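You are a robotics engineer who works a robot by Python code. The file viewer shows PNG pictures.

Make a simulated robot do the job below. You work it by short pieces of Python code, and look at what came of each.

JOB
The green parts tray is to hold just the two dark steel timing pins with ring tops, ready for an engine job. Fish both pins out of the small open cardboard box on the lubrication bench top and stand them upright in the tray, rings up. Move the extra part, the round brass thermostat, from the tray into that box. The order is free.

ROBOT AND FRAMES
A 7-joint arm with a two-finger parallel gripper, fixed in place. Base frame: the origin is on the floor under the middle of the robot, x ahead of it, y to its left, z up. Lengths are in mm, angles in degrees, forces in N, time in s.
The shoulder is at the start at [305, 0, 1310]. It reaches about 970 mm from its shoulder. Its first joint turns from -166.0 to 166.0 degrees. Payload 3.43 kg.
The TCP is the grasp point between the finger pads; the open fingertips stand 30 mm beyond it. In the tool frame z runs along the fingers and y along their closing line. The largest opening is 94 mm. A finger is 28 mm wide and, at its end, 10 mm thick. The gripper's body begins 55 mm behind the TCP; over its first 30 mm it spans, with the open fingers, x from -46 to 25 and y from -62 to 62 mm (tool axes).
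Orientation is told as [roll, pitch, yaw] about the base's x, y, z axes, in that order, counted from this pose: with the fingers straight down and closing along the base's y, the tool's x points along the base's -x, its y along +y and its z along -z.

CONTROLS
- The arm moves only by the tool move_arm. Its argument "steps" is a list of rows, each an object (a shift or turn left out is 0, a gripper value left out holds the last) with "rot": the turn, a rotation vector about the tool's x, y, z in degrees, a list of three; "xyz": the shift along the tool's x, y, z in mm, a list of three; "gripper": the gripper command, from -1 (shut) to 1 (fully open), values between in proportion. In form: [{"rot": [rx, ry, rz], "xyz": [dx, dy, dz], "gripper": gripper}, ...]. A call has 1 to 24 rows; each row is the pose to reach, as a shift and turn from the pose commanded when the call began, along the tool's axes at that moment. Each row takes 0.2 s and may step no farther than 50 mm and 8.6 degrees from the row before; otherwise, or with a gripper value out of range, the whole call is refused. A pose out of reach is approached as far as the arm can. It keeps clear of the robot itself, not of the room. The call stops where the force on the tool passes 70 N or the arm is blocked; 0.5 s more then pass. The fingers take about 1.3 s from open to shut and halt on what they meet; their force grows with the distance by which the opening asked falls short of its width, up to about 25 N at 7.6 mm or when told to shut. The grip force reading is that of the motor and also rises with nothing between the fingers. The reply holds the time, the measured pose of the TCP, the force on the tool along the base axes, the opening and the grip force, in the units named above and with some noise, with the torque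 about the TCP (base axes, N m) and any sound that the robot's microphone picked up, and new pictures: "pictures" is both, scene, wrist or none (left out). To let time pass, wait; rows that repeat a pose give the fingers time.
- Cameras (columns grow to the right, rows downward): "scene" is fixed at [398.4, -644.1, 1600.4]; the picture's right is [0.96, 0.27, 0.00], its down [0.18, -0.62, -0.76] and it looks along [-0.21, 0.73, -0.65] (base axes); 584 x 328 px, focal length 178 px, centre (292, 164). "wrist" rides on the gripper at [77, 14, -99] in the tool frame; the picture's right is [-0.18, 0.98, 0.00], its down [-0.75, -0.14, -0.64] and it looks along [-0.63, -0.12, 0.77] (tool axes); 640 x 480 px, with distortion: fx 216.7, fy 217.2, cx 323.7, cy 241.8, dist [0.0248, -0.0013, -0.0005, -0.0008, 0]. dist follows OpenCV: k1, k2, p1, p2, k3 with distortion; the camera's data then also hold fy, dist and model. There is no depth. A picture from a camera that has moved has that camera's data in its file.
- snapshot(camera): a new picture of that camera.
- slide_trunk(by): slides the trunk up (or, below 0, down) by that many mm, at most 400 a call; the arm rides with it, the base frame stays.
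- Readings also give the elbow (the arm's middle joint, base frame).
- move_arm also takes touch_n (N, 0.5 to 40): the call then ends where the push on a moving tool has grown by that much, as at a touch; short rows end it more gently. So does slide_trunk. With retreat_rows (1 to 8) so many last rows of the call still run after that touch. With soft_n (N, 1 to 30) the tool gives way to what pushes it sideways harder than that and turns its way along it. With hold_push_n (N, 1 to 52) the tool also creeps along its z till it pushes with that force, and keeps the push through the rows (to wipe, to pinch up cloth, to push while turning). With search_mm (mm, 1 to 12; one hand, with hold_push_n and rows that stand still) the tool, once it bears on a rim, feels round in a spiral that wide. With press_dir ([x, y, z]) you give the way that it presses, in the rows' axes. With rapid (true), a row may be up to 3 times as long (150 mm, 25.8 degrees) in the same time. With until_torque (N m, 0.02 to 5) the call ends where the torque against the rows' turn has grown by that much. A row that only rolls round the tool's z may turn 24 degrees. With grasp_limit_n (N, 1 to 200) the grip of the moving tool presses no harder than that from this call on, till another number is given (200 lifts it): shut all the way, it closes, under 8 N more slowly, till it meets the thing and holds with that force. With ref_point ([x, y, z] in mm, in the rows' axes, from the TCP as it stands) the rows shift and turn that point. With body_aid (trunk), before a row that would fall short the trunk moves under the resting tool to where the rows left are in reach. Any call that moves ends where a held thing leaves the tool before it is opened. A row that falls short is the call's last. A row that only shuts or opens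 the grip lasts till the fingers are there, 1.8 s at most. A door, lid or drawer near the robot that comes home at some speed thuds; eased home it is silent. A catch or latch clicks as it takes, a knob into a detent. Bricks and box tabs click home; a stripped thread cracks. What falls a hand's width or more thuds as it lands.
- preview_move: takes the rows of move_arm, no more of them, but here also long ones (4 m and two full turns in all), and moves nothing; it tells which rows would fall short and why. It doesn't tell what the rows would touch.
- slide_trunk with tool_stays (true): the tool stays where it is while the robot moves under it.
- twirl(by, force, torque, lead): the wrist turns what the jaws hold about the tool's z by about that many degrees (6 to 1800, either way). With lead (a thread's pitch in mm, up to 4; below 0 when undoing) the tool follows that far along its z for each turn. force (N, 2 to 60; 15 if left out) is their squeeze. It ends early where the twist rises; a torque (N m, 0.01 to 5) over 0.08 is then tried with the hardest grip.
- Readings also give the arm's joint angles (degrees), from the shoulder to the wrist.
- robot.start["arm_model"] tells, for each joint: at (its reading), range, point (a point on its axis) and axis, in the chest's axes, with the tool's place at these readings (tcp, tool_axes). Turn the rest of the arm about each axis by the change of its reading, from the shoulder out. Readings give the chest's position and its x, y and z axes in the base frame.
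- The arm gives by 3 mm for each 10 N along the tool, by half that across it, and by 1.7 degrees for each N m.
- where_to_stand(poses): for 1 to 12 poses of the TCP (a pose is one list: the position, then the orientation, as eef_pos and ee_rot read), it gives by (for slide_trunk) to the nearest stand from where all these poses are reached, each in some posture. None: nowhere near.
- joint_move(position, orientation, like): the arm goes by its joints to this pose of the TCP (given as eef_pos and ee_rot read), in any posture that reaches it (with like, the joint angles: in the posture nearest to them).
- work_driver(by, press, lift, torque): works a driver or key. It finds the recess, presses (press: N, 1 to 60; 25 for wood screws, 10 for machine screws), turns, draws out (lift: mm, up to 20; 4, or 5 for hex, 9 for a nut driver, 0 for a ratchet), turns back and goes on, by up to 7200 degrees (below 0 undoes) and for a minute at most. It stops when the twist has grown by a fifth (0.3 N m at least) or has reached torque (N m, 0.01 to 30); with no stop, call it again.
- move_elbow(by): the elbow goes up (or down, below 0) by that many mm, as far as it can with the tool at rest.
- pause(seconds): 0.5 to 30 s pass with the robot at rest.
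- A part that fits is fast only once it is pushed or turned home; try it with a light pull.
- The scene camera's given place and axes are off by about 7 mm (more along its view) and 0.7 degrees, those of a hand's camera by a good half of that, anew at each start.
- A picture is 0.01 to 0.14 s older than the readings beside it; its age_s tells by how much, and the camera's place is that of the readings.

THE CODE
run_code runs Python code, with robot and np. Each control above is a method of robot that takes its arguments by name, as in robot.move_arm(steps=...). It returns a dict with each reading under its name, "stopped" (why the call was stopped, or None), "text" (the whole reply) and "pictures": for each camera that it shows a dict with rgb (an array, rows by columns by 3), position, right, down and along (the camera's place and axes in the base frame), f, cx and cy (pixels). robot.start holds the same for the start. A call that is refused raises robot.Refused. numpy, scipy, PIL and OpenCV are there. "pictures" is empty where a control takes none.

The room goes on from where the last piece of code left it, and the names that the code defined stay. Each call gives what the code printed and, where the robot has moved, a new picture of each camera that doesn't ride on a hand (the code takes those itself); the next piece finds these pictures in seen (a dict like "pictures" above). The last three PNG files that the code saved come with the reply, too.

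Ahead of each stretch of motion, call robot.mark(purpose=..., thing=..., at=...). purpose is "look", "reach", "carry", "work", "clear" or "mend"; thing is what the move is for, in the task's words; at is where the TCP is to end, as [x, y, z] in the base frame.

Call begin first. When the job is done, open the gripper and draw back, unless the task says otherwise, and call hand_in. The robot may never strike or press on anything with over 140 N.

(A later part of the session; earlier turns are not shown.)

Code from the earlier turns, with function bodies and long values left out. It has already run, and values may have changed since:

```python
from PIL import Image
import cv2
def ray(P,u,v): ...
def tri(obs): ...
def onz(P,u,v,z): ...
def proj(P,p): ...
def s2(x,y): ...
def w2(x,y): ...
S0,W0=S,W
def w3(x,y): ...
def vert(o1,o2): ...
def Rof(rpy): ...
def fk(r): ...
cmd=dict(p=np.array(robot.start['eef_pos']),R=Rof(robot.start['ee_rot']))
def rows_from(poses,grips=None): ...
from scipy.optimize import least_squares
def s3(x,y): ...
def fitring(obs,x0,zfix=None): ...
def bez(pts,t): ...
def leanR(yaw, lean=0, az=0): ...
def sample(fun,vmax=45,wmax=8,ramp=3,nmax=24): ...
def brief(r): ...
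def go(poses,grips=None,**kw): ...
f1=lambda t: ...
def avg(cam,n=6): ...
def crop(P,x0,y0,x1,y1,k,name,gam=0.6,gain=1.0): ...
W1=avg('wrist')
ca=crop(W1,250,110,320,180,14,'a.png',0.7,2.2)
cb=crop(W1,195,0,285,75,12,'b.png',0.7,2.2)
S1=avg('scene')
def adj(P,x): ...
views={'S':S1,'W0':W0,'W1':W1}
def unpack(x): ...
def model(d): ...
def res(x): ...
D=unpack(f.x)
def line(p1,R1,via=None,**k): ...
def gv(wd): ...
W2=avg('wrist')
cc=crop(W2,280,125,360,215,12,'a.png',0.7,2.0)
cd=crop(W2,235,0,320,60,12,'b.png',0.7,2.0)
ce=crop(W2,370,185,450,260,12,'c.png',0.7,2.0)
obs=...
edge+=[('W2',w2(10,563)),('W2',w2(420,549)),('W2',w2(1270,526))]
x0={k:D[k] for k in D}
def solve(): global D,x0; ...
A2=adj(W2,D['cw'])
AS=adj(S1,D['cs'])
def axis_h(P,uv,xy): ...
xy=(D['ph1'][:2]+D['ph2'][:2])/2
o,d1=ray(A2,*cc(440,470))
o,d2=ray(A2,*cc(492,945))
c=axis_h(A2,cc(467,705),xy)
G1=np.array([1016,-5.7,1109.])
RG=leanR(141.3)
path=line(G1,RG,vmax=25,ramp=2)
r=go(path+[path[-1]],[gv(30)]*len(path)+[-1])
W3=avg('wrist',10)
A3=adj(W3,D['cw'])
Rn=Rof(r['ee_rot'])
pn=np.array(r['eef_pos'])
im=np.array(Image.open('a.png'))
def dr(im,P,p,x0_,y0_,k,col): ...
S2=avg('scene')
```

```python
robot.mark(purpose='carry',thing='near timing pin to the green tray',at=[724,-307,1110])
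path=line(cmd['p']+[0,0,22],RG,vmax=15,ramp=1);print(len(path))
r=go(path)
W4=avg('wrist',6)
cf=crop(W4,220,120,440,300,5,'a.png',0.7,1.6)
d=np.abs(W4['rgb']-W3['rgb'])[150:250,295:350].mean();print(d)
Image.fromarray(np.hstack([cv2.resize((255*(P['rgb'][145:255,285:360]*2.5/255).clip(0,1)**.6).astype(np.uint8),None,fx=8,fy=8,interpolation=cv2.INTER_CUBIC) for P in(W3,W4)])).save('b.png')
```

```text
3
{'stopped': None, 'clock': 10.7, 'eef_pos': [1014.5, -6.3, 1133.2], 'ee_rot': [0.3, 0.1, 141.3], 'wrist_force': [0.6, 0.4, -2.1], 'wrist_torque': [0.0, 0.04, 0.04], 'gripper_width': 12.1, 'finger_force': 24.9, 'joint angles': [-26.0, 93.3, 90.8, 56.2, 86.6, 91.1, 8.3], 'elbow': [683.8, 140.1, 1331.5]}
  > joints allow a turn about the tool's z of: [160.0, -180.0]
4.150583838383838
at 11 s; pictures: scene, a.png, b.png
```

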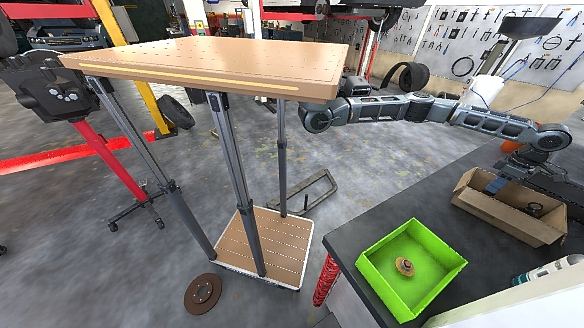

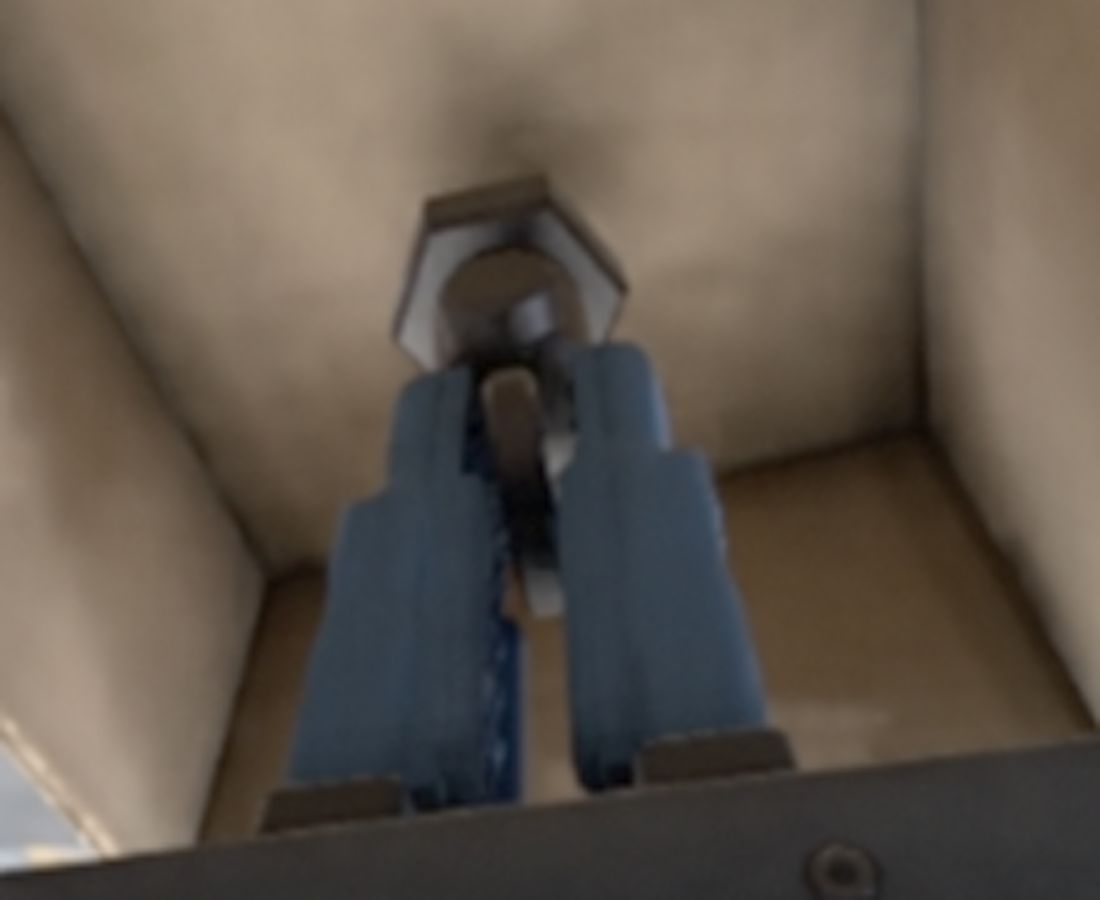

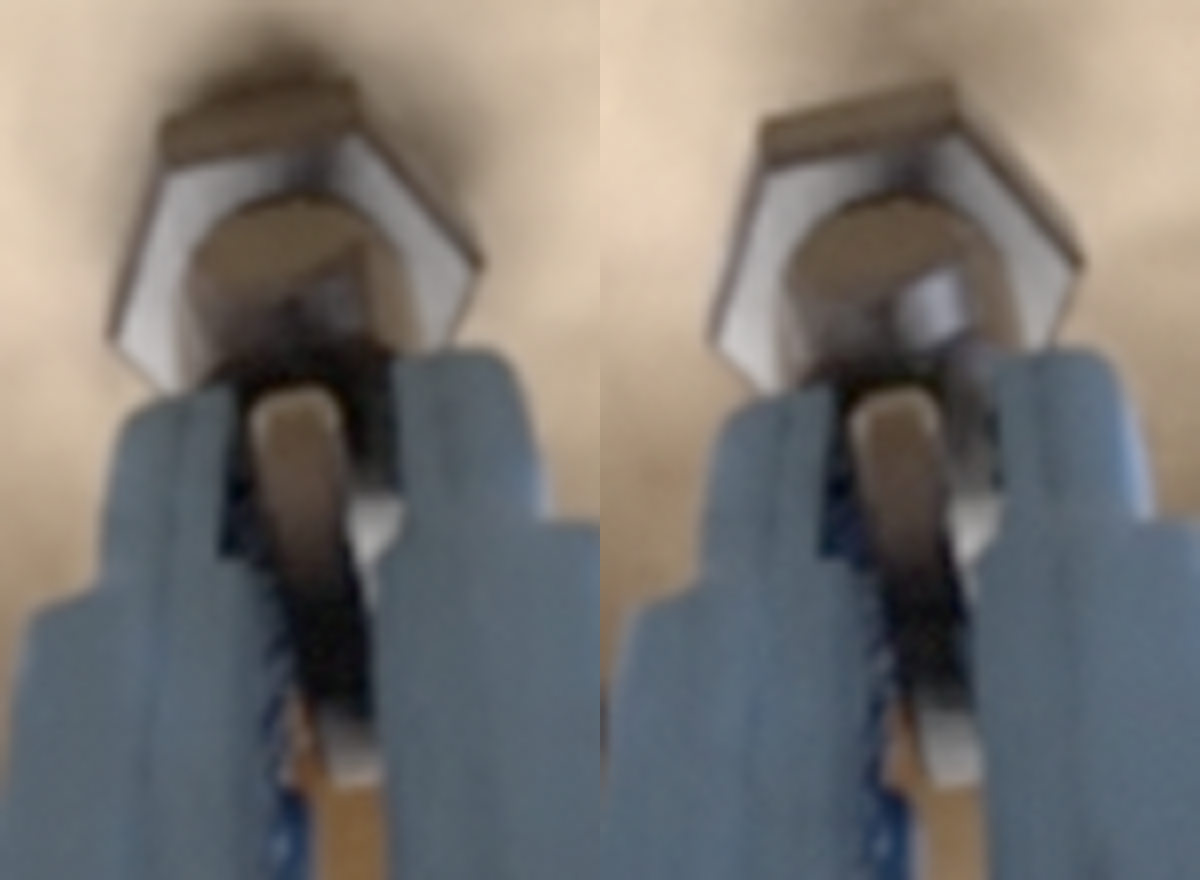

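```python
TC=np.array([671.3,-359.6]);TU=np.array([np.cos(np.radians(44.9)),np.sin(np.radians(44.9))]);TW=np.array([TU[1],-TU[0]])
def tray(u,w,z): return np.r_[TC+u*TU+w*TW,z]
BO=np.array([912.2,-32.]);BW=np.array([87.5,131.1]);BWl=np.linalg.norm(BW);BW=BW/BWl;BU=np.array([BW[1],-BW[0]])
def box(u,w,z): return np.r_[BO+u*BU+w*BW,z]
def inbox(p): return np.array([(p[:2]-BO)@BU,(p[:2]-BO)@BW])
def intray(p): return np.array([(p[:2]-TC)@TU,(p[:2]-TC)@TW])
def sm(t,a=0,b=1):
    t=np.clip((t-a)/(b-a),0,1);return t*t*(3-2*t)
def arc(p1,Rf,h,h2=None,k=3):
    p0=cmd['p'].copy();p1=np.array(p1,float);h2=h2 or h
    pts=[p0]+[np.r_[p0[:2],h]]*(k-1)+[np.r_[p1[:2],h2]]*(k-1)+[p1]
    return lambda t:(bez(pts,t),Rf(t))
P1=tray(73,0,1135)
fa=arc(P1,lambda t:leanR(141.3+(45-141.3)*sm(t,.15,.85)),1252,1252)
path=sample(fa,40,7.5,2);print(len(path))
for p,R in path: print(p.round(0),'bottom',round(p[2]-87),inbox(p).round(0),intray(p).round(0))
print(robot.preview_move(steps=rows_from(path))['text'])
print(inbox(np.array([1015,-5.])),inbox(np.array([1109,-62.])),BWl)
```

```text
19
[1016.   -6. 1144.] bottom 1057 [72. 79.] [494.  -7.]
[1015.   -7. 1171.] bottom 1084 [71. 78.] [492.  -7.]
[1004.  -18. 1206.] bottom 1119 [69. 62.] [476.  -7.]
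[ 981.  -42. 1226.] bottom 1139 [63. 30.] [444.  -6.]
[ 960.  -63. 1234.] bottom 1147 [57.  0.] [414.  -6.]
[ 940.  -84. 1239.] bottom 1152 [ 52. -28.] [385.  -5.]
[ 920. -105. 1242.] bottom 1155 [ 47. -56.] [356.  -5.]
[ 900. -125. 1244.] bottom 1157 [ 42. -85.] [327.  -4.]
[ 880. -146. 1244.] bottom 1157 [  37. -113.] [299.  -4.]
[ 860. -166. 1244.] bottom 1157 [  31. -141.] [270.  -3.]
[ 840. -187. 1244.] bottom 1157 [  26. -169.] [242.  -3.]
[ 820. -207. 1242.] bottom 1155 [  21. -197.] [213.  -2.]
[ 801. -228. 1239.] bottom 1152 [  16. -225.] [184.  -2.]
[ 780. -249. 1235.] bottom 1148 [  11. -254.] [155.  -1.]
[ 759. -271. 1227.] bottom 1140 [   5. -283.] [125.  -1.]
[ 737. -294. 1210.] bottom 1123 [  -1. -316.] [92. -0.]
[ 724. -307. 1175.] bottom 1088 [  -4. -333.] [75. -0.]
[ 723. -308. 1148.] bottom 1061 [  -4. -335.] [73. -0.]
[ 723. -308. 1135.] bottom 1048 [  -4. -335.] [73. -0.]
every row is in reach
[70.51589391 79.52577384] [180.34402849  84.29870336] 157.61808271895708
at 11 s; pictures: scene
```

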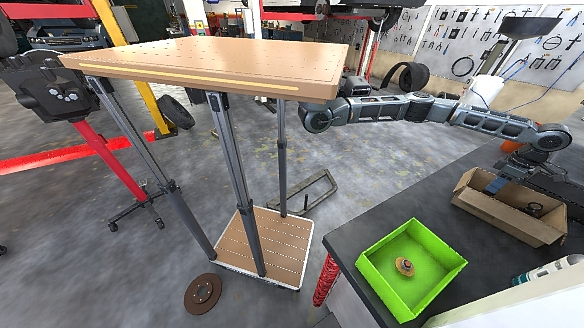

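```python
fa=arc(P1,lambda t:leanR(141.3+(45-141.3)*sm(t,.15,.85)),1260,1260)
path=sample(fa,40,7.5,2)
r=go(path)
W5=avg('wrist',6);S3=avg('scene',4)
Image.fromarray((255*(W5['rgb']/255)**0.8).astype(np.uint8)).resize((1280,960),Image.LANCZOS).save('w.png')
ch=crop(S3,340,150,540,328,6,'c.png',0.8,1.0)
```

```text
{'stopped': None, 'clock': 15.6, 'eef_pos': [724.2, -309.0, 1134.7], 'ee_rot': [-0.2, 0.0, 45.3], 'wrist_force': [-0.1, 0.2, -2.4], 'wrist_torque': [-0.01, 0.04, 0.02], 'gripper_width': 12.1, 'finger_force': 25.0, 'joint angles': [-12.7, 92.7, 87.6, 106.5, 87.0, 91.4, 40.8], 'elbow': [706.2, 51.9, 1331.9]}
  > joints allow a turn about the tool's z of: [130.0, -210.0]
at 16 s; pictures: scene, w.png, c.png
```

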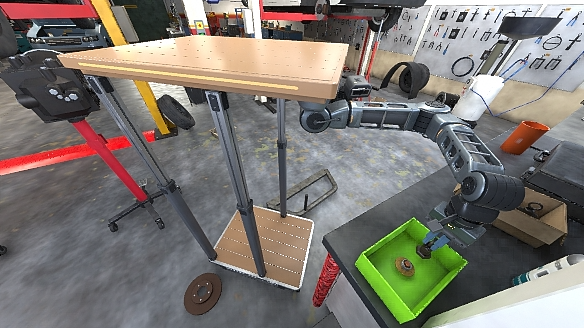

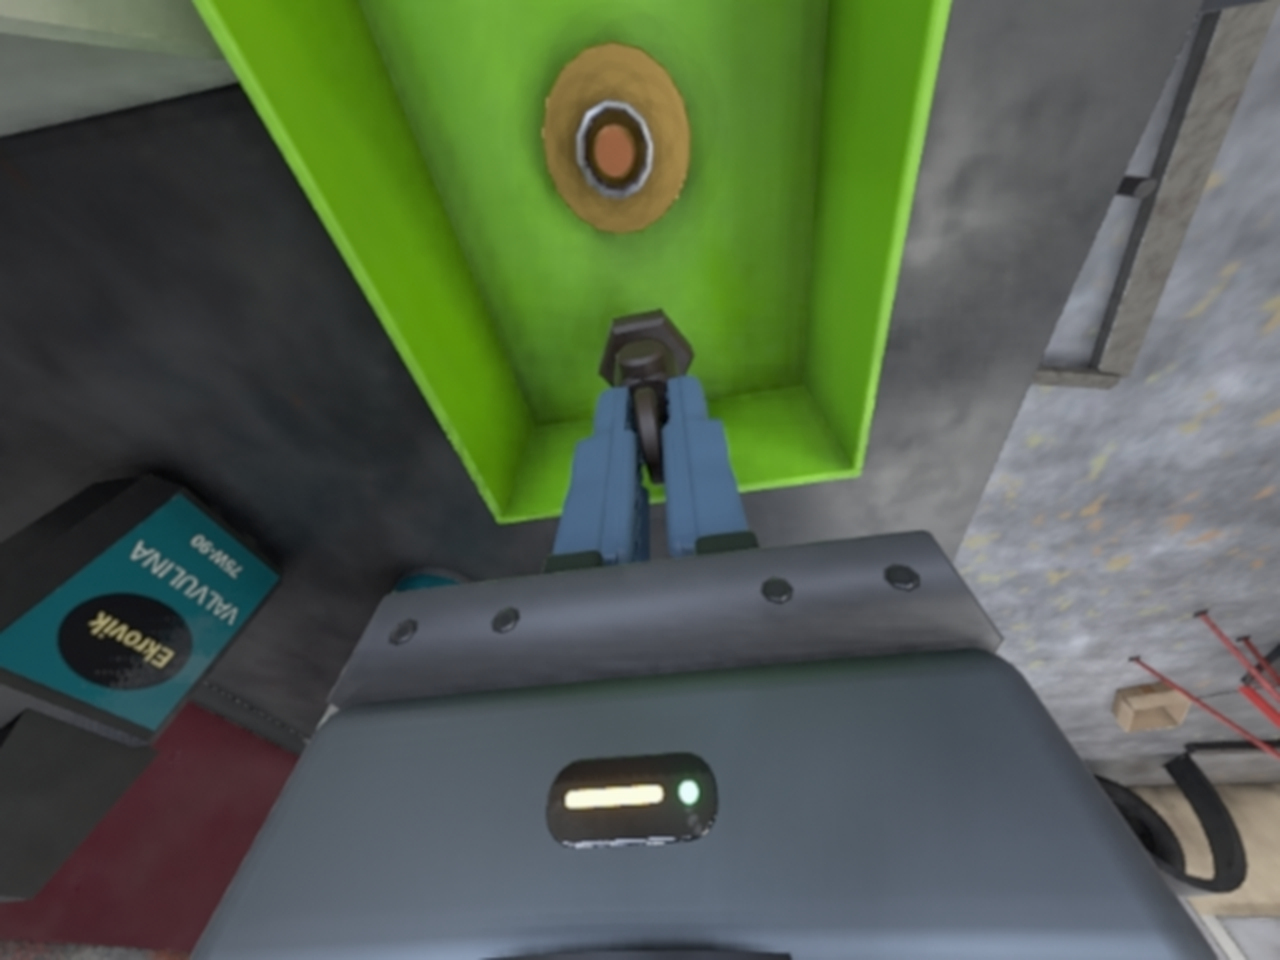

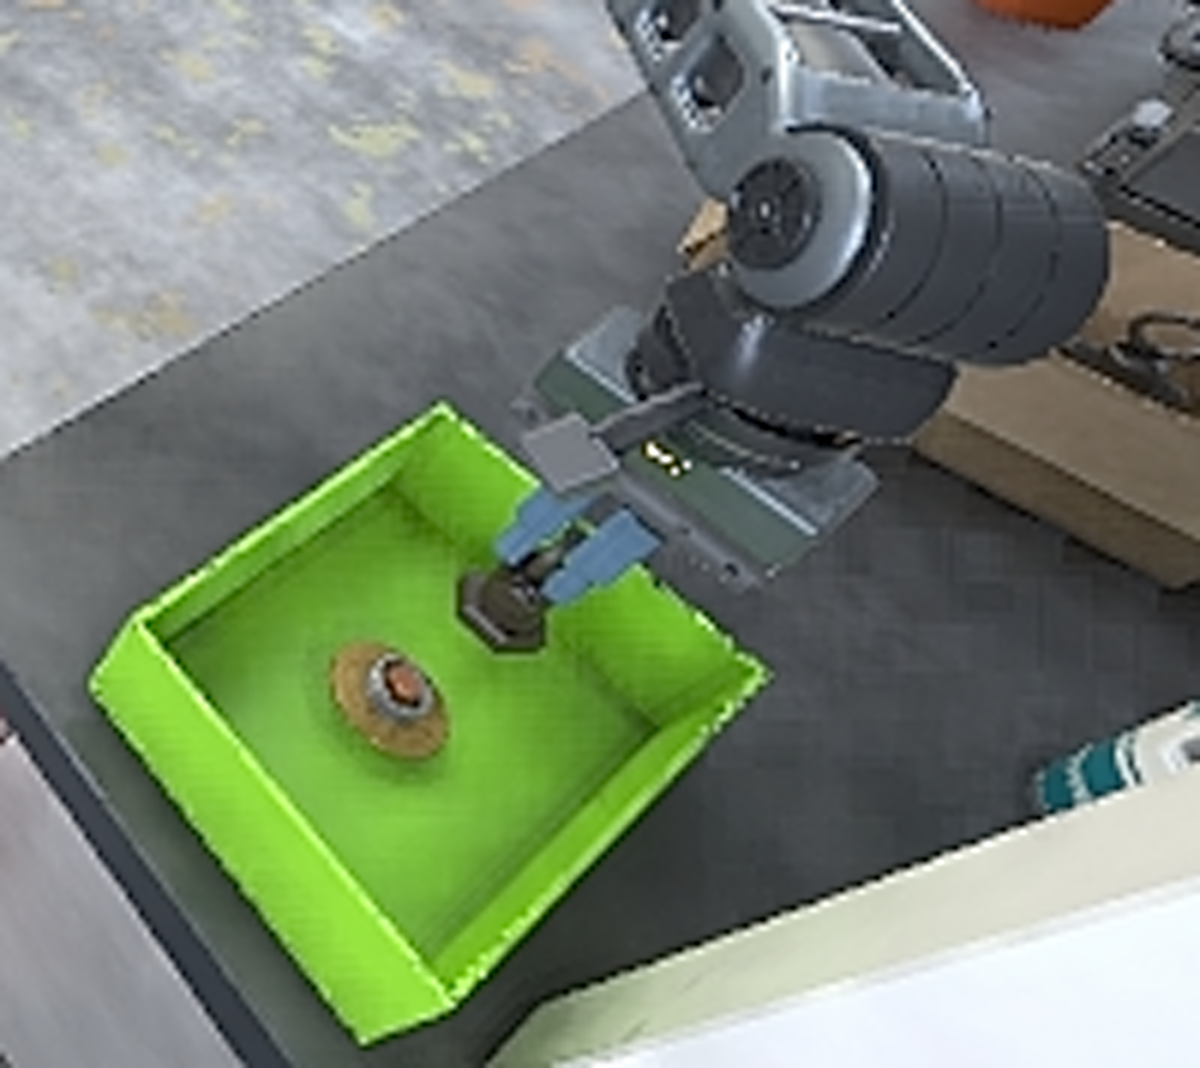

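```python
RT=leanR(45)
path=[(np.r_[P1[:2],z],RT) for z in (1127,1121,1116,1113,1111,1109,1107,1105,1103,1101)]
r=go(path,touch_n=3)
W6=avg('wrist',6)
ci=crop(W6,220,0,420,260,5,'a.png',0.8,1.2)
```

```text
{'stopped': "stopped in row 10: the force on the tool changed by as much as was asked; the commanded pose now lies on the row's line, as far along as the tool got", 'clock': 18.3, 'eef_pos': [722.3, -306.9, 1107.3], 'ee_rot': [-0.1, 0.0, 45.3], 'wrist_force': [0.6, 0.5, -0.6], 'wrist_torque': [0.08, 0.03, -0.02], 'gripper_width': 12.1, 'finger_force': 24.7, 'joint angles': [-12.8, 90.8, 90.1, 107.0, 89.5, 89.7, 40.6], 'elbow': [706.7, 51.2, 1316.9]}
  > joints allow a turn about the tool's z of: [130.0, -210.0]
  > stopped in row 10: the force on the tool changed by as much as was asked; the commanded pose now lies on the row's line, as far along as the tool got
at 18 s; pictures: scene, a.png
```

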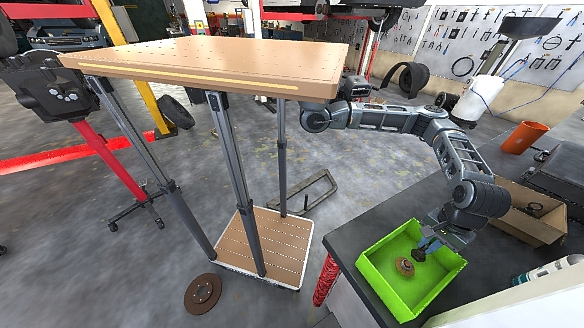

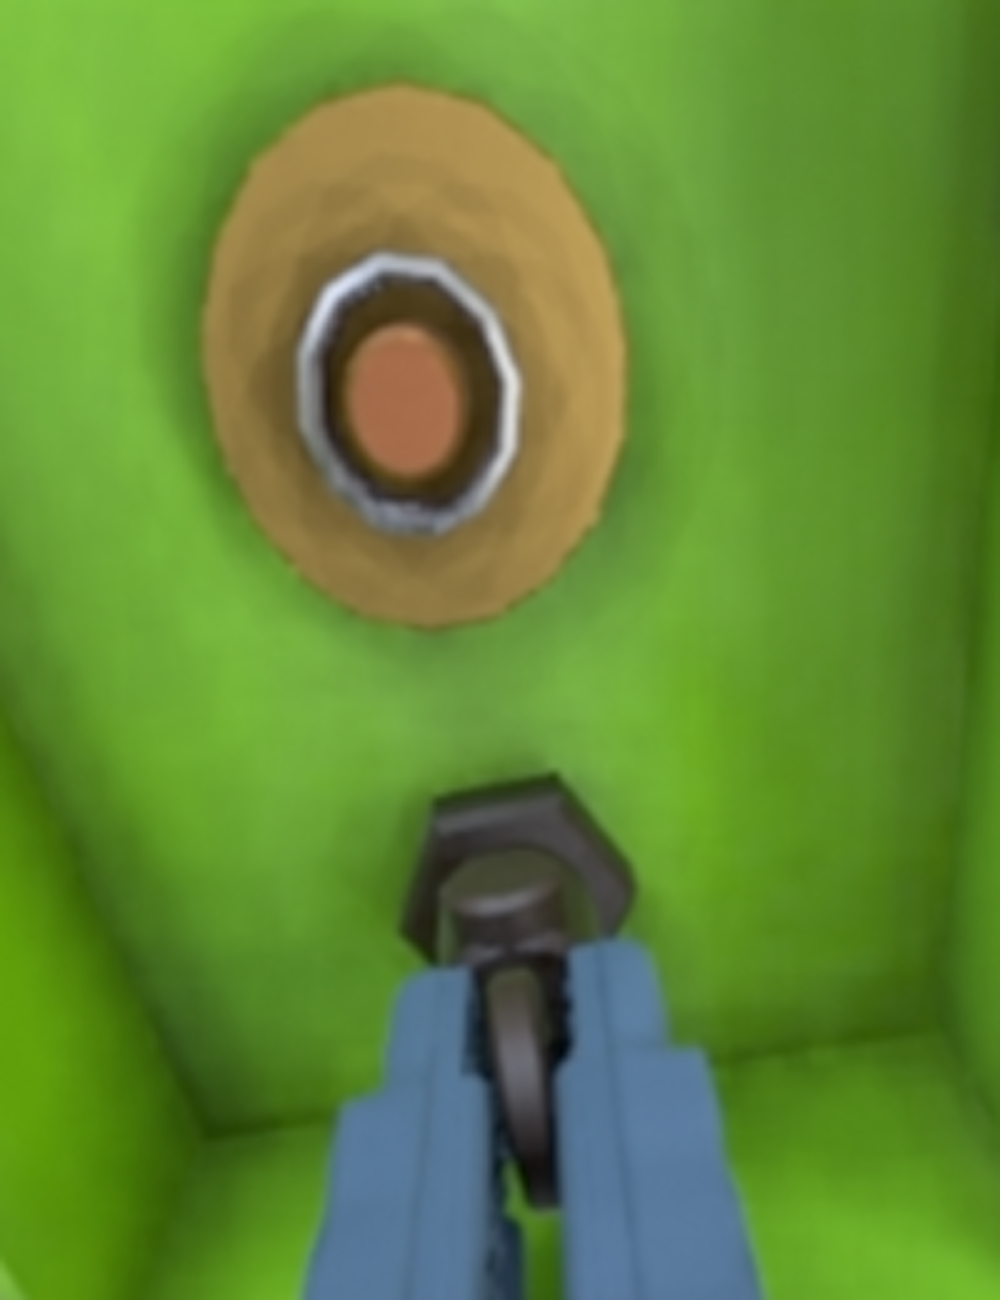

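```python
views['W5']=W5;views['W6']=W6
obs+=[('th','W6',ci(403,400)),('th','W5',w2(613,151)),('tb1','W5',w2(861,477)),('tc1','W5',w2(498,524))]
solve()
A6=adj(W6,D['cw']);A5=adj(W5,D['cw']);AS=adj(S1,D['cs']);A0=adj(W0,D['cw'])
def fitcirc(obsl,x0):
    def rs(x):
        o=[]
        for P,uvs in obsl:
            for uv in uvs:
                oo,d=ray(P,*uv);p=oo+d*(x[2]-oo[2])/d[2];o.append((np.linalg.norm(p[:2]-x[:2])-x[3])/(np.linalg.norm(p-oo)/300))
        return o
    f=least_squares(rs,x0);return f.x.round(1),round(f.cost,2)
def s4(x,y): return (380+(x+.5)/20-.5,245+(y+.5)/20-.5)
disc6=[ci(*p) for p in[(400,84),(255,160),(203,330),(228,470),(300,573),(425,630),(560,565),(626,400),(600,230),(550,155)]]
discS=[s4(*p) for p in[(400,232),(315,300),(305,390),(380,520),(480,595),(600,628),(690,570),(680,440)]]
print('disc',fitcirc([(A6,disc6),(AS,discS)],[672,-358,1035,27]))
sp6=[ci(*p) for p in[(400,252),(325,290),(297,380),(320,470),(410,535),(480,500),(520,390),(490,300)]]
spS=[s4(*p) for p in[(500,280),(450,320),(470,430),(550,485),(620,460),(635,400),(570,300)]]
print('spring top',fitcirc([(A6,sp6),(AS,spS)],[672,-358,1050,13]))
for z in(1030,1035,1040):print(z,fitcirc([(A6,disc6)],[672,-358,z,27]))
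print('nominal cam:',onz(W6,*ci(403,400),1054),onz(A6,*ci(403,400),1054))
```

```text
cs [-0.5 -1.4 -8.2 -0.2  0.5 -0.5] [2.5 2.7 3.2 0.2 0.2 0.2]
cw [-2.9 -2.2 -2.2 -0.7  0.6 -0. ] [0.8 1.7 2.1 0.1 0.1 0.1]
tray [ 672.4 -360.6   45.   236.3  157.2   78.1] [0.7 0.8 0.2 1.  0.7 0.7]
zb [1020.9] [2.7]
bc [ 426.6 -325. ] [1.3 1.2]
th [ 672.8 -360.6 1055. ] [0.9 1.1 3.3]
bx [915.2 -31.7] [0.8 0.6]
by [1003.    99.8] [1.3 1.4]
zbox [1119.3] [2.6]
r1 [1018.5   -4.9 1095.6] [1.6 1.8 4.6]
r2 [1112.5  -62.  1101.1] [2.1 1.6 5.3]
ea [44.8] [0.2]
pc1 [1017.1   -3.7 1071.2] [1.4 1.5 4.5]
ph1 [1005.9  -20.3 1041.9] [1.5 1.2 5. ]
ph2 [1029.9   10.9 1039.9] [1.4 2.1 6. ]
pb2 [1089.2  -49.  1079.8] [1.3 1.  5.2]
ph3 [1087.6  -60.8 1027.7] [1.2 0.9 5.8]
46.86494949649459 [-1.7  0.6  0.7  0.2  0.6 -1.2 -0.5  0.4  0.8  0.3  1.  -1.1  0.   0.2
  3.1 -1.2 -0.5  0.7 -0.5  1.9  0.3 -1.   0.3 -1.  -2.2 -1.1  0.9  1.4
 -1.4 -0.5  0.1  1.   0.4  0.6 -0.3  0.  -0.   1.4  0.1 -0.8  1.5  0.7
  0.1 -0.7 -0.4 -1.7  0.8 -0.9  0.4 -0.3 -1.2  0.7 -0.2 -0.1 -1.2  1.1
  0.2 -1.1 -0.1  0.3 -0.3  0.5  0.4 -0.7  0.1 -0.2 -0.1  0.2 -0.   0.
  0.  -0.  -0.4 -0.9  0.5  1.4 -0.3 -0.6  0.4  0.9 -0.3  1.3  0.6 -1.5
  0.3 -0.9 -1.3  0.1  0.9  0.5  0.4  0.6  0.1 -0.9 -0.9 -0.6 -0.1 -0.3
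 -1.2 -0.5  1.1 -1.  -1.3 -1.  -0.6 -2.8  2.5 -0.  -1.1]
disc (array([ 672.9, -360. , 1035.5,   26.3]), np.float64(0.74))
spring top (array([ 672.6, -360.2, 1051.4,   12.7]), np.float64(2.58))
1030 (array([ 10128.5,  -1774. , -95699.1,  14879.5]), np.float64(0.4))
1035 (array([ 1005.1,  -409.7, -2363.4,   548.2]), np.float64(0.4))
1040 (array([  1974.2,   -554.6, -12277.4,   2070.5]), np.float64(0.4))
nominal cam: [ 672.6 -358.8 1054. ] [ 672.6 -360.7 1054. ]
at 18 s; pictures: none, as the robot has not moved
```

```python
robot.mark(purpose='clear',thing='first timing pin, standing in the tray',at=list(cmd['p']))
r=go([(cmd['p'].copy(),cmd['R'])],[gv(46)])
W7=avg('wrist',4)
ci2=crop(W7,220,0,420,260,5,'a.png',0.8,1.2)
```

```text
{'stopped': None, 'clock': 19.6, 'eef_pos': [721.9, -307.4, 1107.6], 'ee_rot': [-0.1, 0.0, 45.3], 'wrist_force': [-0.3, 0.2, 0.3], 'wrist_torque': [0.02, 0.0, 0.0], 'gripper_width': 46.4, 'finger_force': 0.1, 'joint angles': [-12.9, 90.8, 90.0, 107.0, 89.4, 89.7, 40.6], 'elbow': [705.0, 54.4, 1315.2]}
  > mean force: [0.25, -0.05, -0.7]
  > joints allow a turn about the tool's z of: [130.0, -210.0]
at 20 s; pictures: scene, a.png
```

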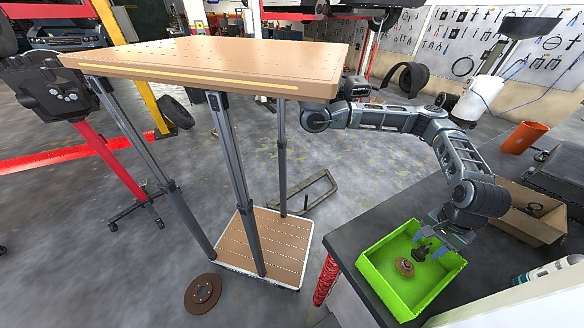

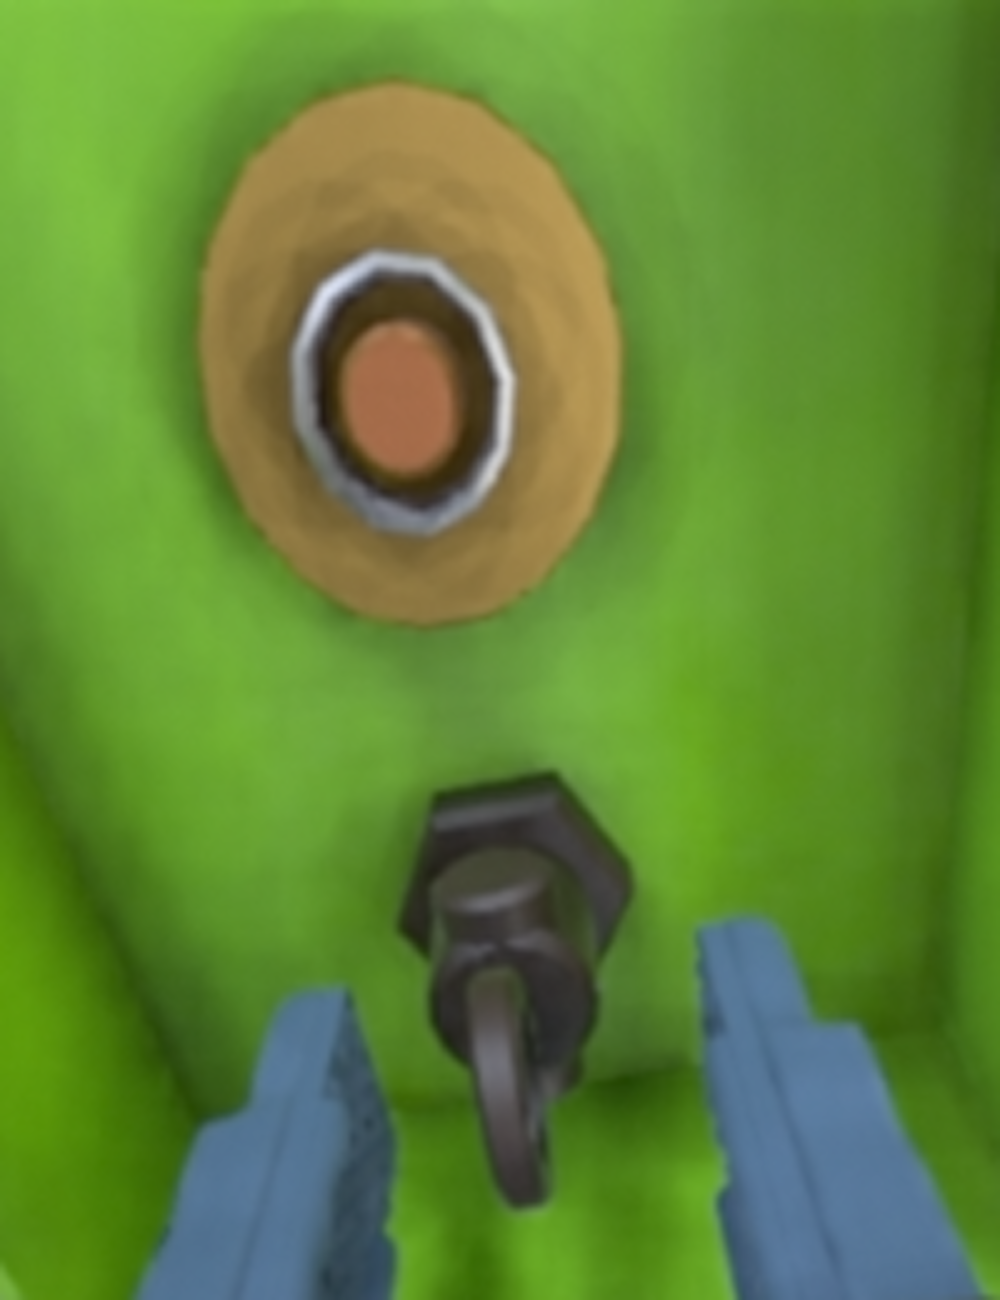

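```python
for p in[(238,84),(120,110),(5,138)]: q=onz(A5,*w2(*p),1021);print(q,intray(q).round(0))
for p in[(600,1122),(550,1185)]: q=onz(AS,*s2(*p),1021);print('S',q,intray(q).round(0))
print(vert((AS,*s2(1000,972)),(A0,*w3(428,1000))),vert((AS,*s2(1000,1072)),(A0,*w3(302,1000))))
print('oil jug',[onz(A5,*w2(*p),1021) for p in[(155,475),(280,572)]],'can',onz(A5,*w2(430,570),1021))
crop(W5,0,0,160,110,8,'a.png',0.7,1.3)
```

```text
[ 738.1 -478.6 1021. ] [-37. 131.]
[ 771.2 -511.8 1021. ] [-37. 178.]
[ 805.9 -545.5 1021. ] [-36. 227.]
S [ 718.6 -465.2 1021. ] [-41. 108.]
S [ 692.8 -493.1 1021. ] [-79. 110.]
[ 723.4 -463.8] [ 682.3 -505.7]
oil jug [array([ 975.9, -506.1, 1021. ]), array([1041.9, -432.6, 1021. ])] can [ 976.5 -340.3 1021. ]
at 20 s; pictures: a.png
```

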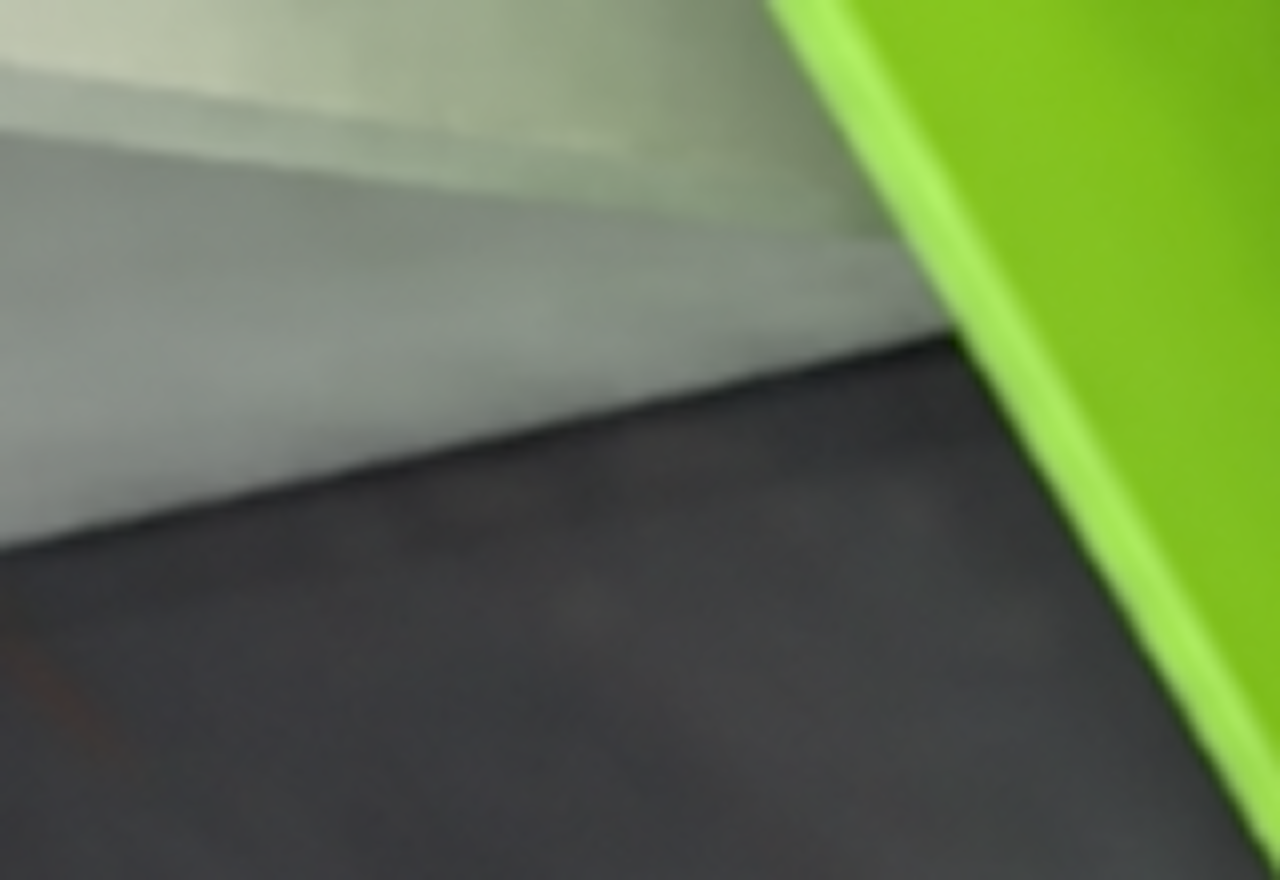

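```python
c=np.array([724.2,-309.0,0])
for n,p,z in[('bodyL',(533,385),1205),('bodyR',(800,565),1205),('bodyR2',(878,485),1225),('bodyRb',(848,447),1225),('railR',(755,588),1190),('railL',(512,405),1190),('wrist hub',(765,208),1340),('wrist near',(1000,365),1330),('wrist end',(1110,260),1340),('cam',(570,455),1240)]:
    q=onz(AS,*ch(*p),z);d=q-c;print(n,q,round(d[:2]@TU),round(d[:2]@TW))
print(fk(r))
```

```text
bodyL [ 677.9 -289.4 1205. ] -19 -47
bodyR [ 753.8 -350.9 1205. ] -9 51
bodyR2 [ 780.6 -320.5 1225. ] 32 48
bodyRb [ 777.7 -304.4 1225. ] 41 35
railR [ 745.4 -355.4 1190. ] -18 48
railL [ 676.  -290.3 1190. ] -21 -47
wrist hub [ 682.7 -308.5 1340. ] -29 -30
wrist near [ 734.1 -352.7 1330. ] -24 38
wrist end [ 782.7 -303.6 1340. ] 45 37
cam [ 658.1 -351.5 1240. ] -77 -17
[[ 3.050e+02  2.000e+00  1.410e+03]
 [ 3.050e+02  1.000e+00  1.310e+03]
 [ 4.230e+02  2.900e+01  1.312e+03]
 [ 7.070e+02  5.300e+01  1.317e+03]
 [ 7.370e+02 -6.300e+01  1.317e+03]
 [ 7.200e+02 -3.060e+02  1.316e+03]
 [ 7.200e+02 -3.060e+02  1.246e+03]
 [ 7.210e+02 -3.060e+02  1.111e+03]]
at 20 s; pictures: none, as the robot has not moved
```

```python
GT=np.array([672.8,-360.2,1070.])
robot.mark(purpose='reach',thing='brass thermostat in the tray',at=list(GT))
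path=line(GT,RT,via=[tray(35,0,1120),np.r_[GT[:2],1120]],vmax=25,ramp=2);print(len(path))
r=go(path)
W8=avg('wrist',6)
cj=crop(W8,230,130,430,300,6,'a.png',0.8,1.2)
S4=avg('scene',4);ck=crop(S4,360,215,480,310,10,'c.png',0.8,1.0)
```

```text
7
{'stopped': None, 'clock': 21.4, 'eef_pos': [670.6, -361.3, 1070.0], 'ee_rot': [0.0, 0.0, 44.8], 'wrist_force': [0.5, -0.1, 0.3], 'wrist_torque': [-0.02, -0.02, -0.01], 'gripper_width': 46.4, 'finger_force': 0.1, 'joint angles': [-4.9, 88.4, 93.5, 107.4, 92.7, 87.2, 32.6], 'elbow': [706.9, -6.1, 1296.2]}
  > joints allow a turn about the tool's z of: [140.0, -210.0]
at 21 s; pictures: scene, a.png, c.png
```

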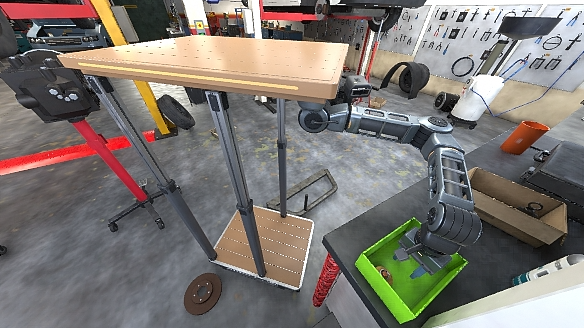

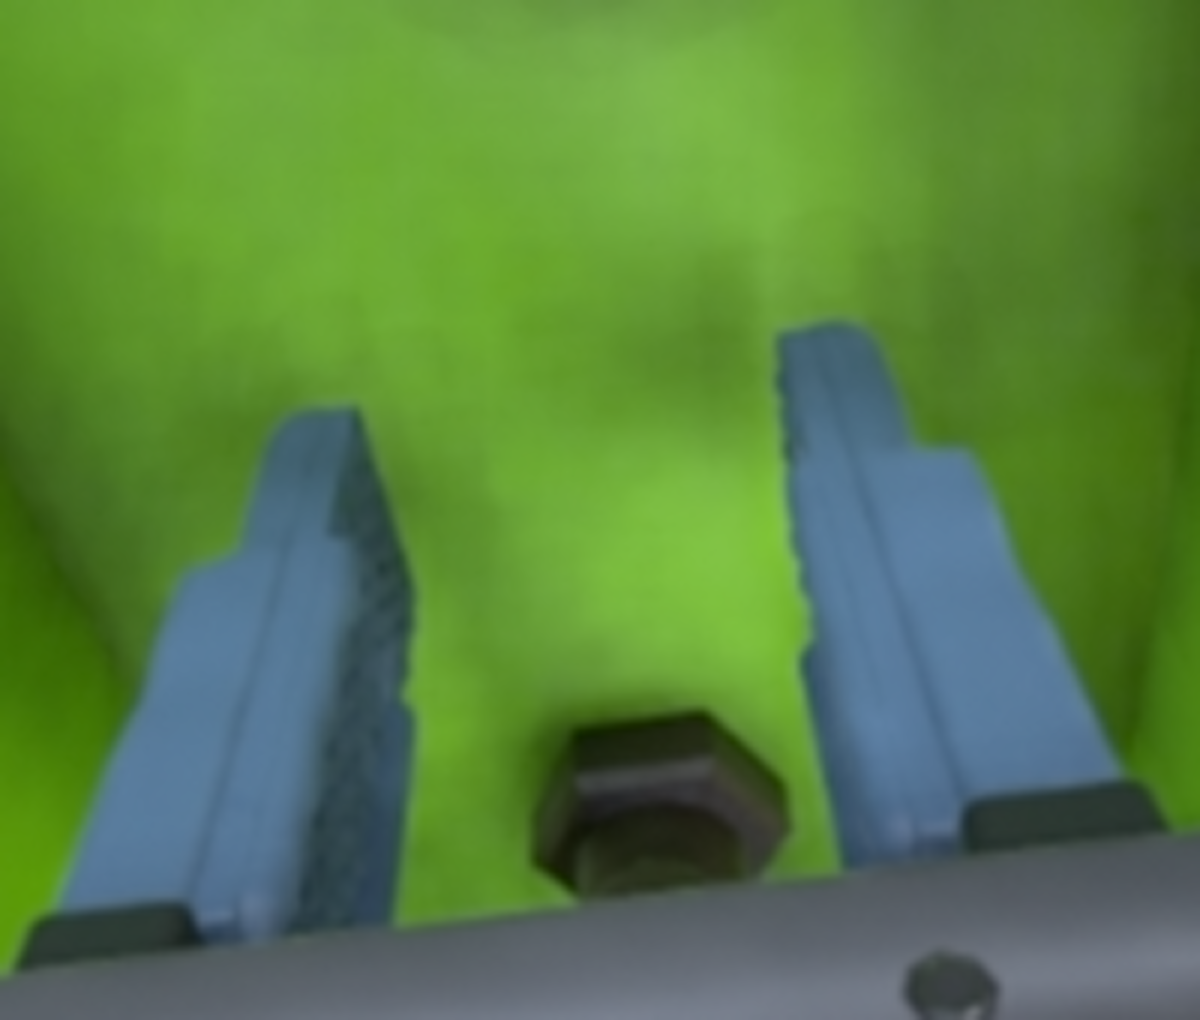

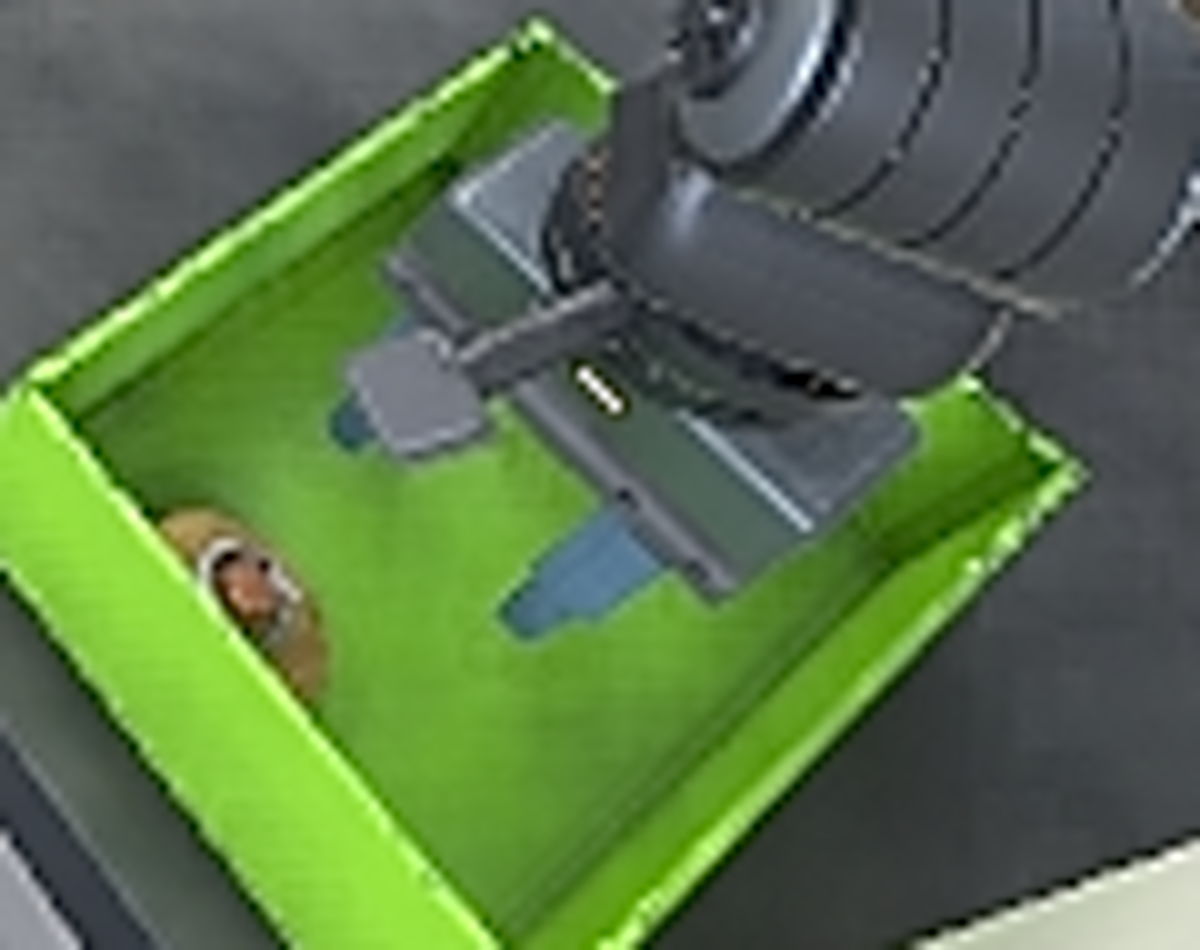

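```python
Image.fromarray((255*(W8['rgb']/255)**0.8).astype(np.uint8)).resize((1280,960),Image.LANCZOS).save('w.png')
cl=crop(W8,230,0,400,150,7,'a.png',0.8,1.2)
print(r['text'])
for p,R in path: print(p.round(1),intray(p).round(1))
```

```text
clock: 21.4
eef_pos: [670.6, -361.3, 1070.0]
ee_rot: [0.0, 0.0, 44.8]
wrist_force: [0.5, -0.1, 0.3]
wrist_torque: [-0.02, -0.02, -0.01]
gripper_width: 46.4
finger_force: 0.1
joint angles: [-4.9, 88.4, 93.5, 107.4, 92.7, 87.2, 32.6]
elbow: [706.9, -6.1, 1296.2]
joints allow a turn about the tool's z of: [140.0, -210.0]
trunk travel left (down, up): [-426.0, 64.0]
chest position: [306.8, 0.5, 1309.2]
chest axes: [[1.0, -0.0001, -0.0016], [0.0001, 1.0, 0.0002], [0.0016, -0.0002, 1.0]]
[ 717.8 -311.7 1109.4] [66.8 -1.1]
[ 708.7 -321.4 1112.6] [53.5 -0.6]
[ 694.8 -336.4 1114.2] [33.   0.2]
[ 681.8 -350.4 1107.5] [14.   0.9]
[ 674.5 -358.3 1090.3] [3.2 1.4]
[ 673.  -360.  1076.9] [0.9 1.5]
[ 672.8 -360.2 1070. ] [0.6 1.5]
at 21 s; pictures: w.png, a.png
```

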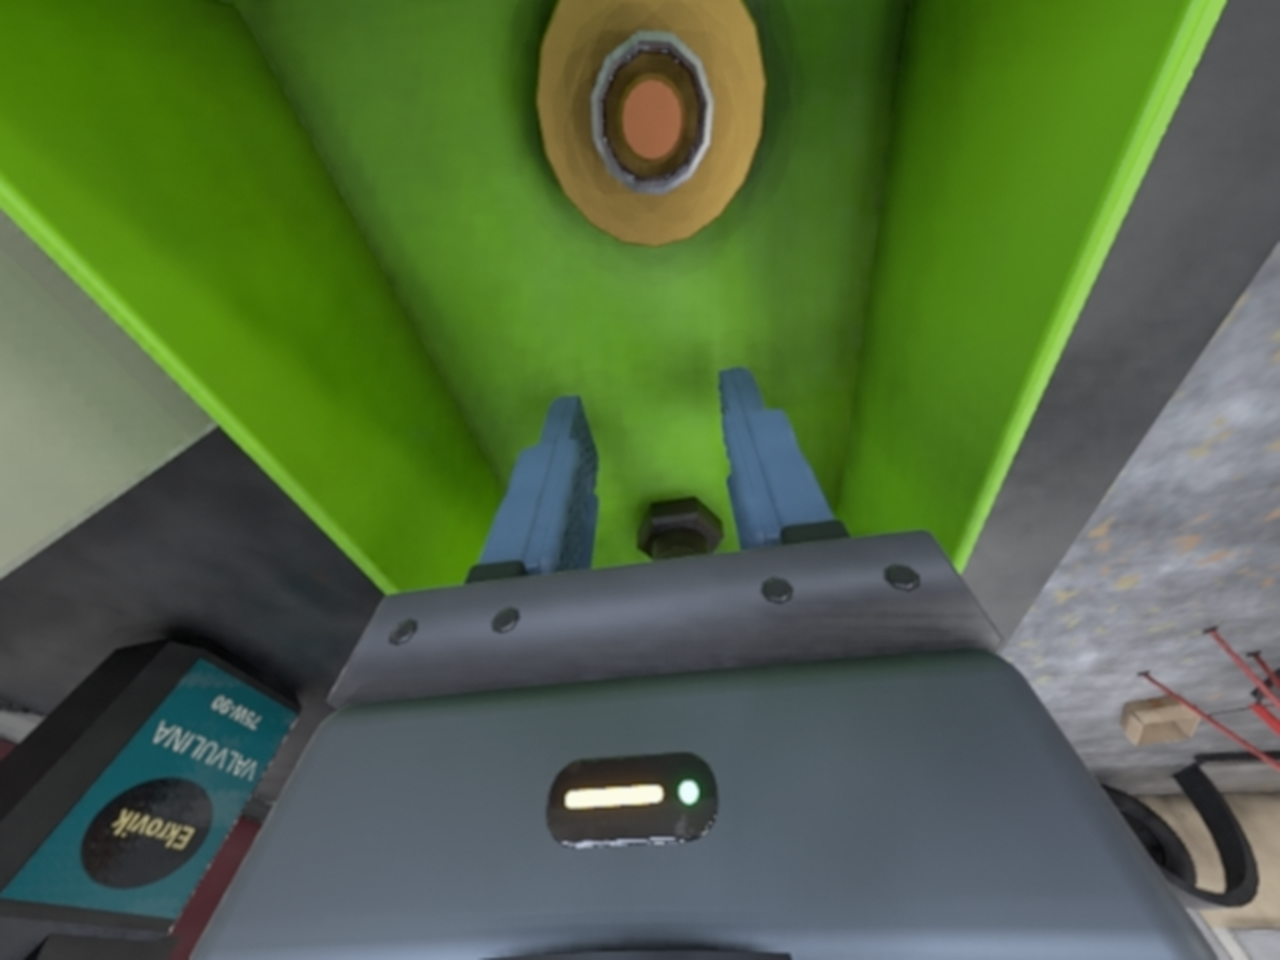

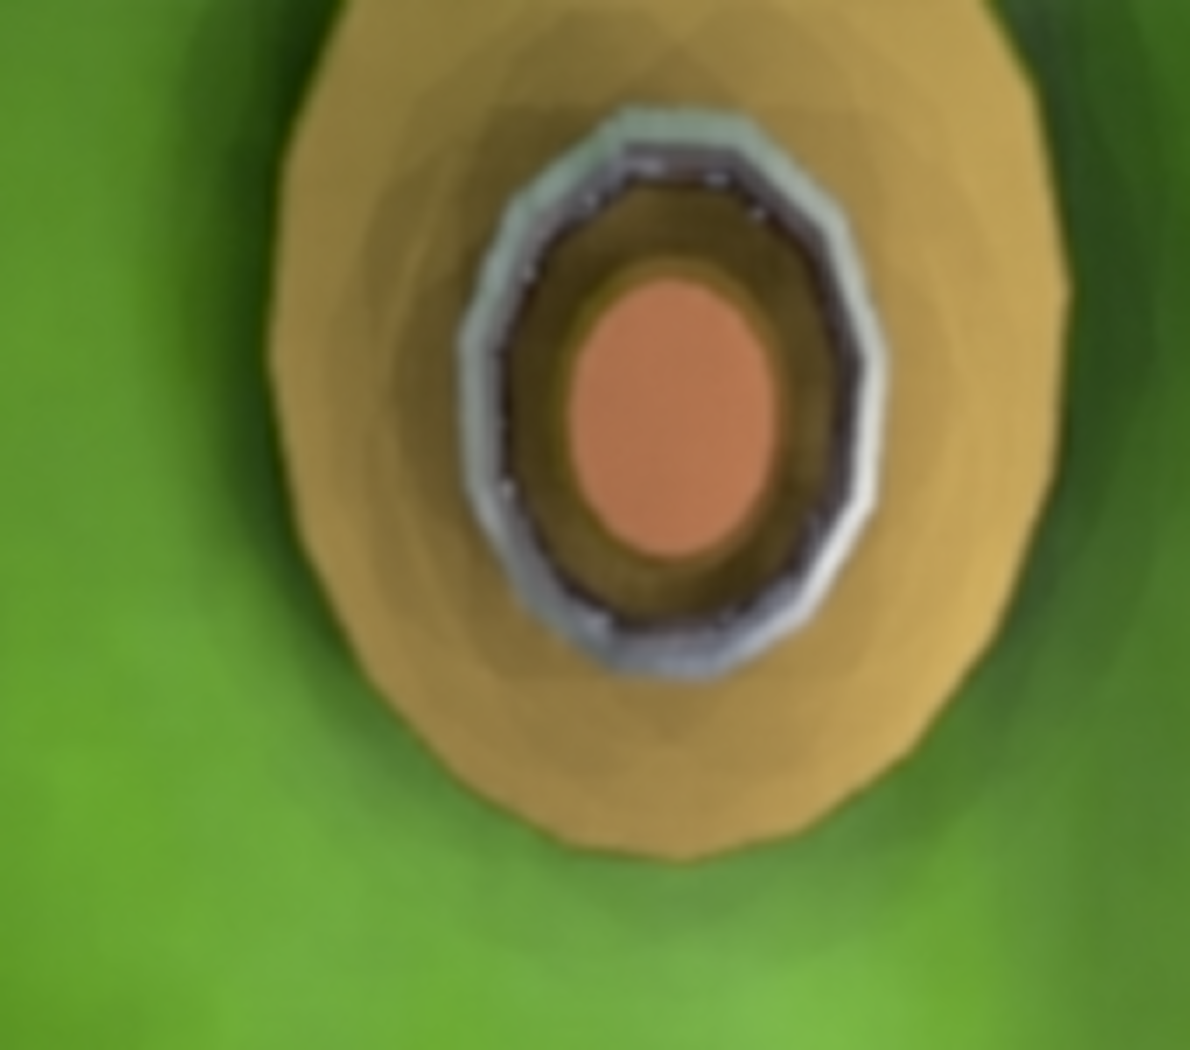

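```python
S4=avg('scene',10);ck=crop(S4,365,255,405,295,24,'c.png',0.8,1.0)
cm=crop(W5,265,15,355,125,10,'b.png',0.8,1.2)
cn=crop(W0,345,235,385,262,24,'a.png',0.7,1.5)
```

```text
at 21 s; pictures: c.png, b.png, a.png
```

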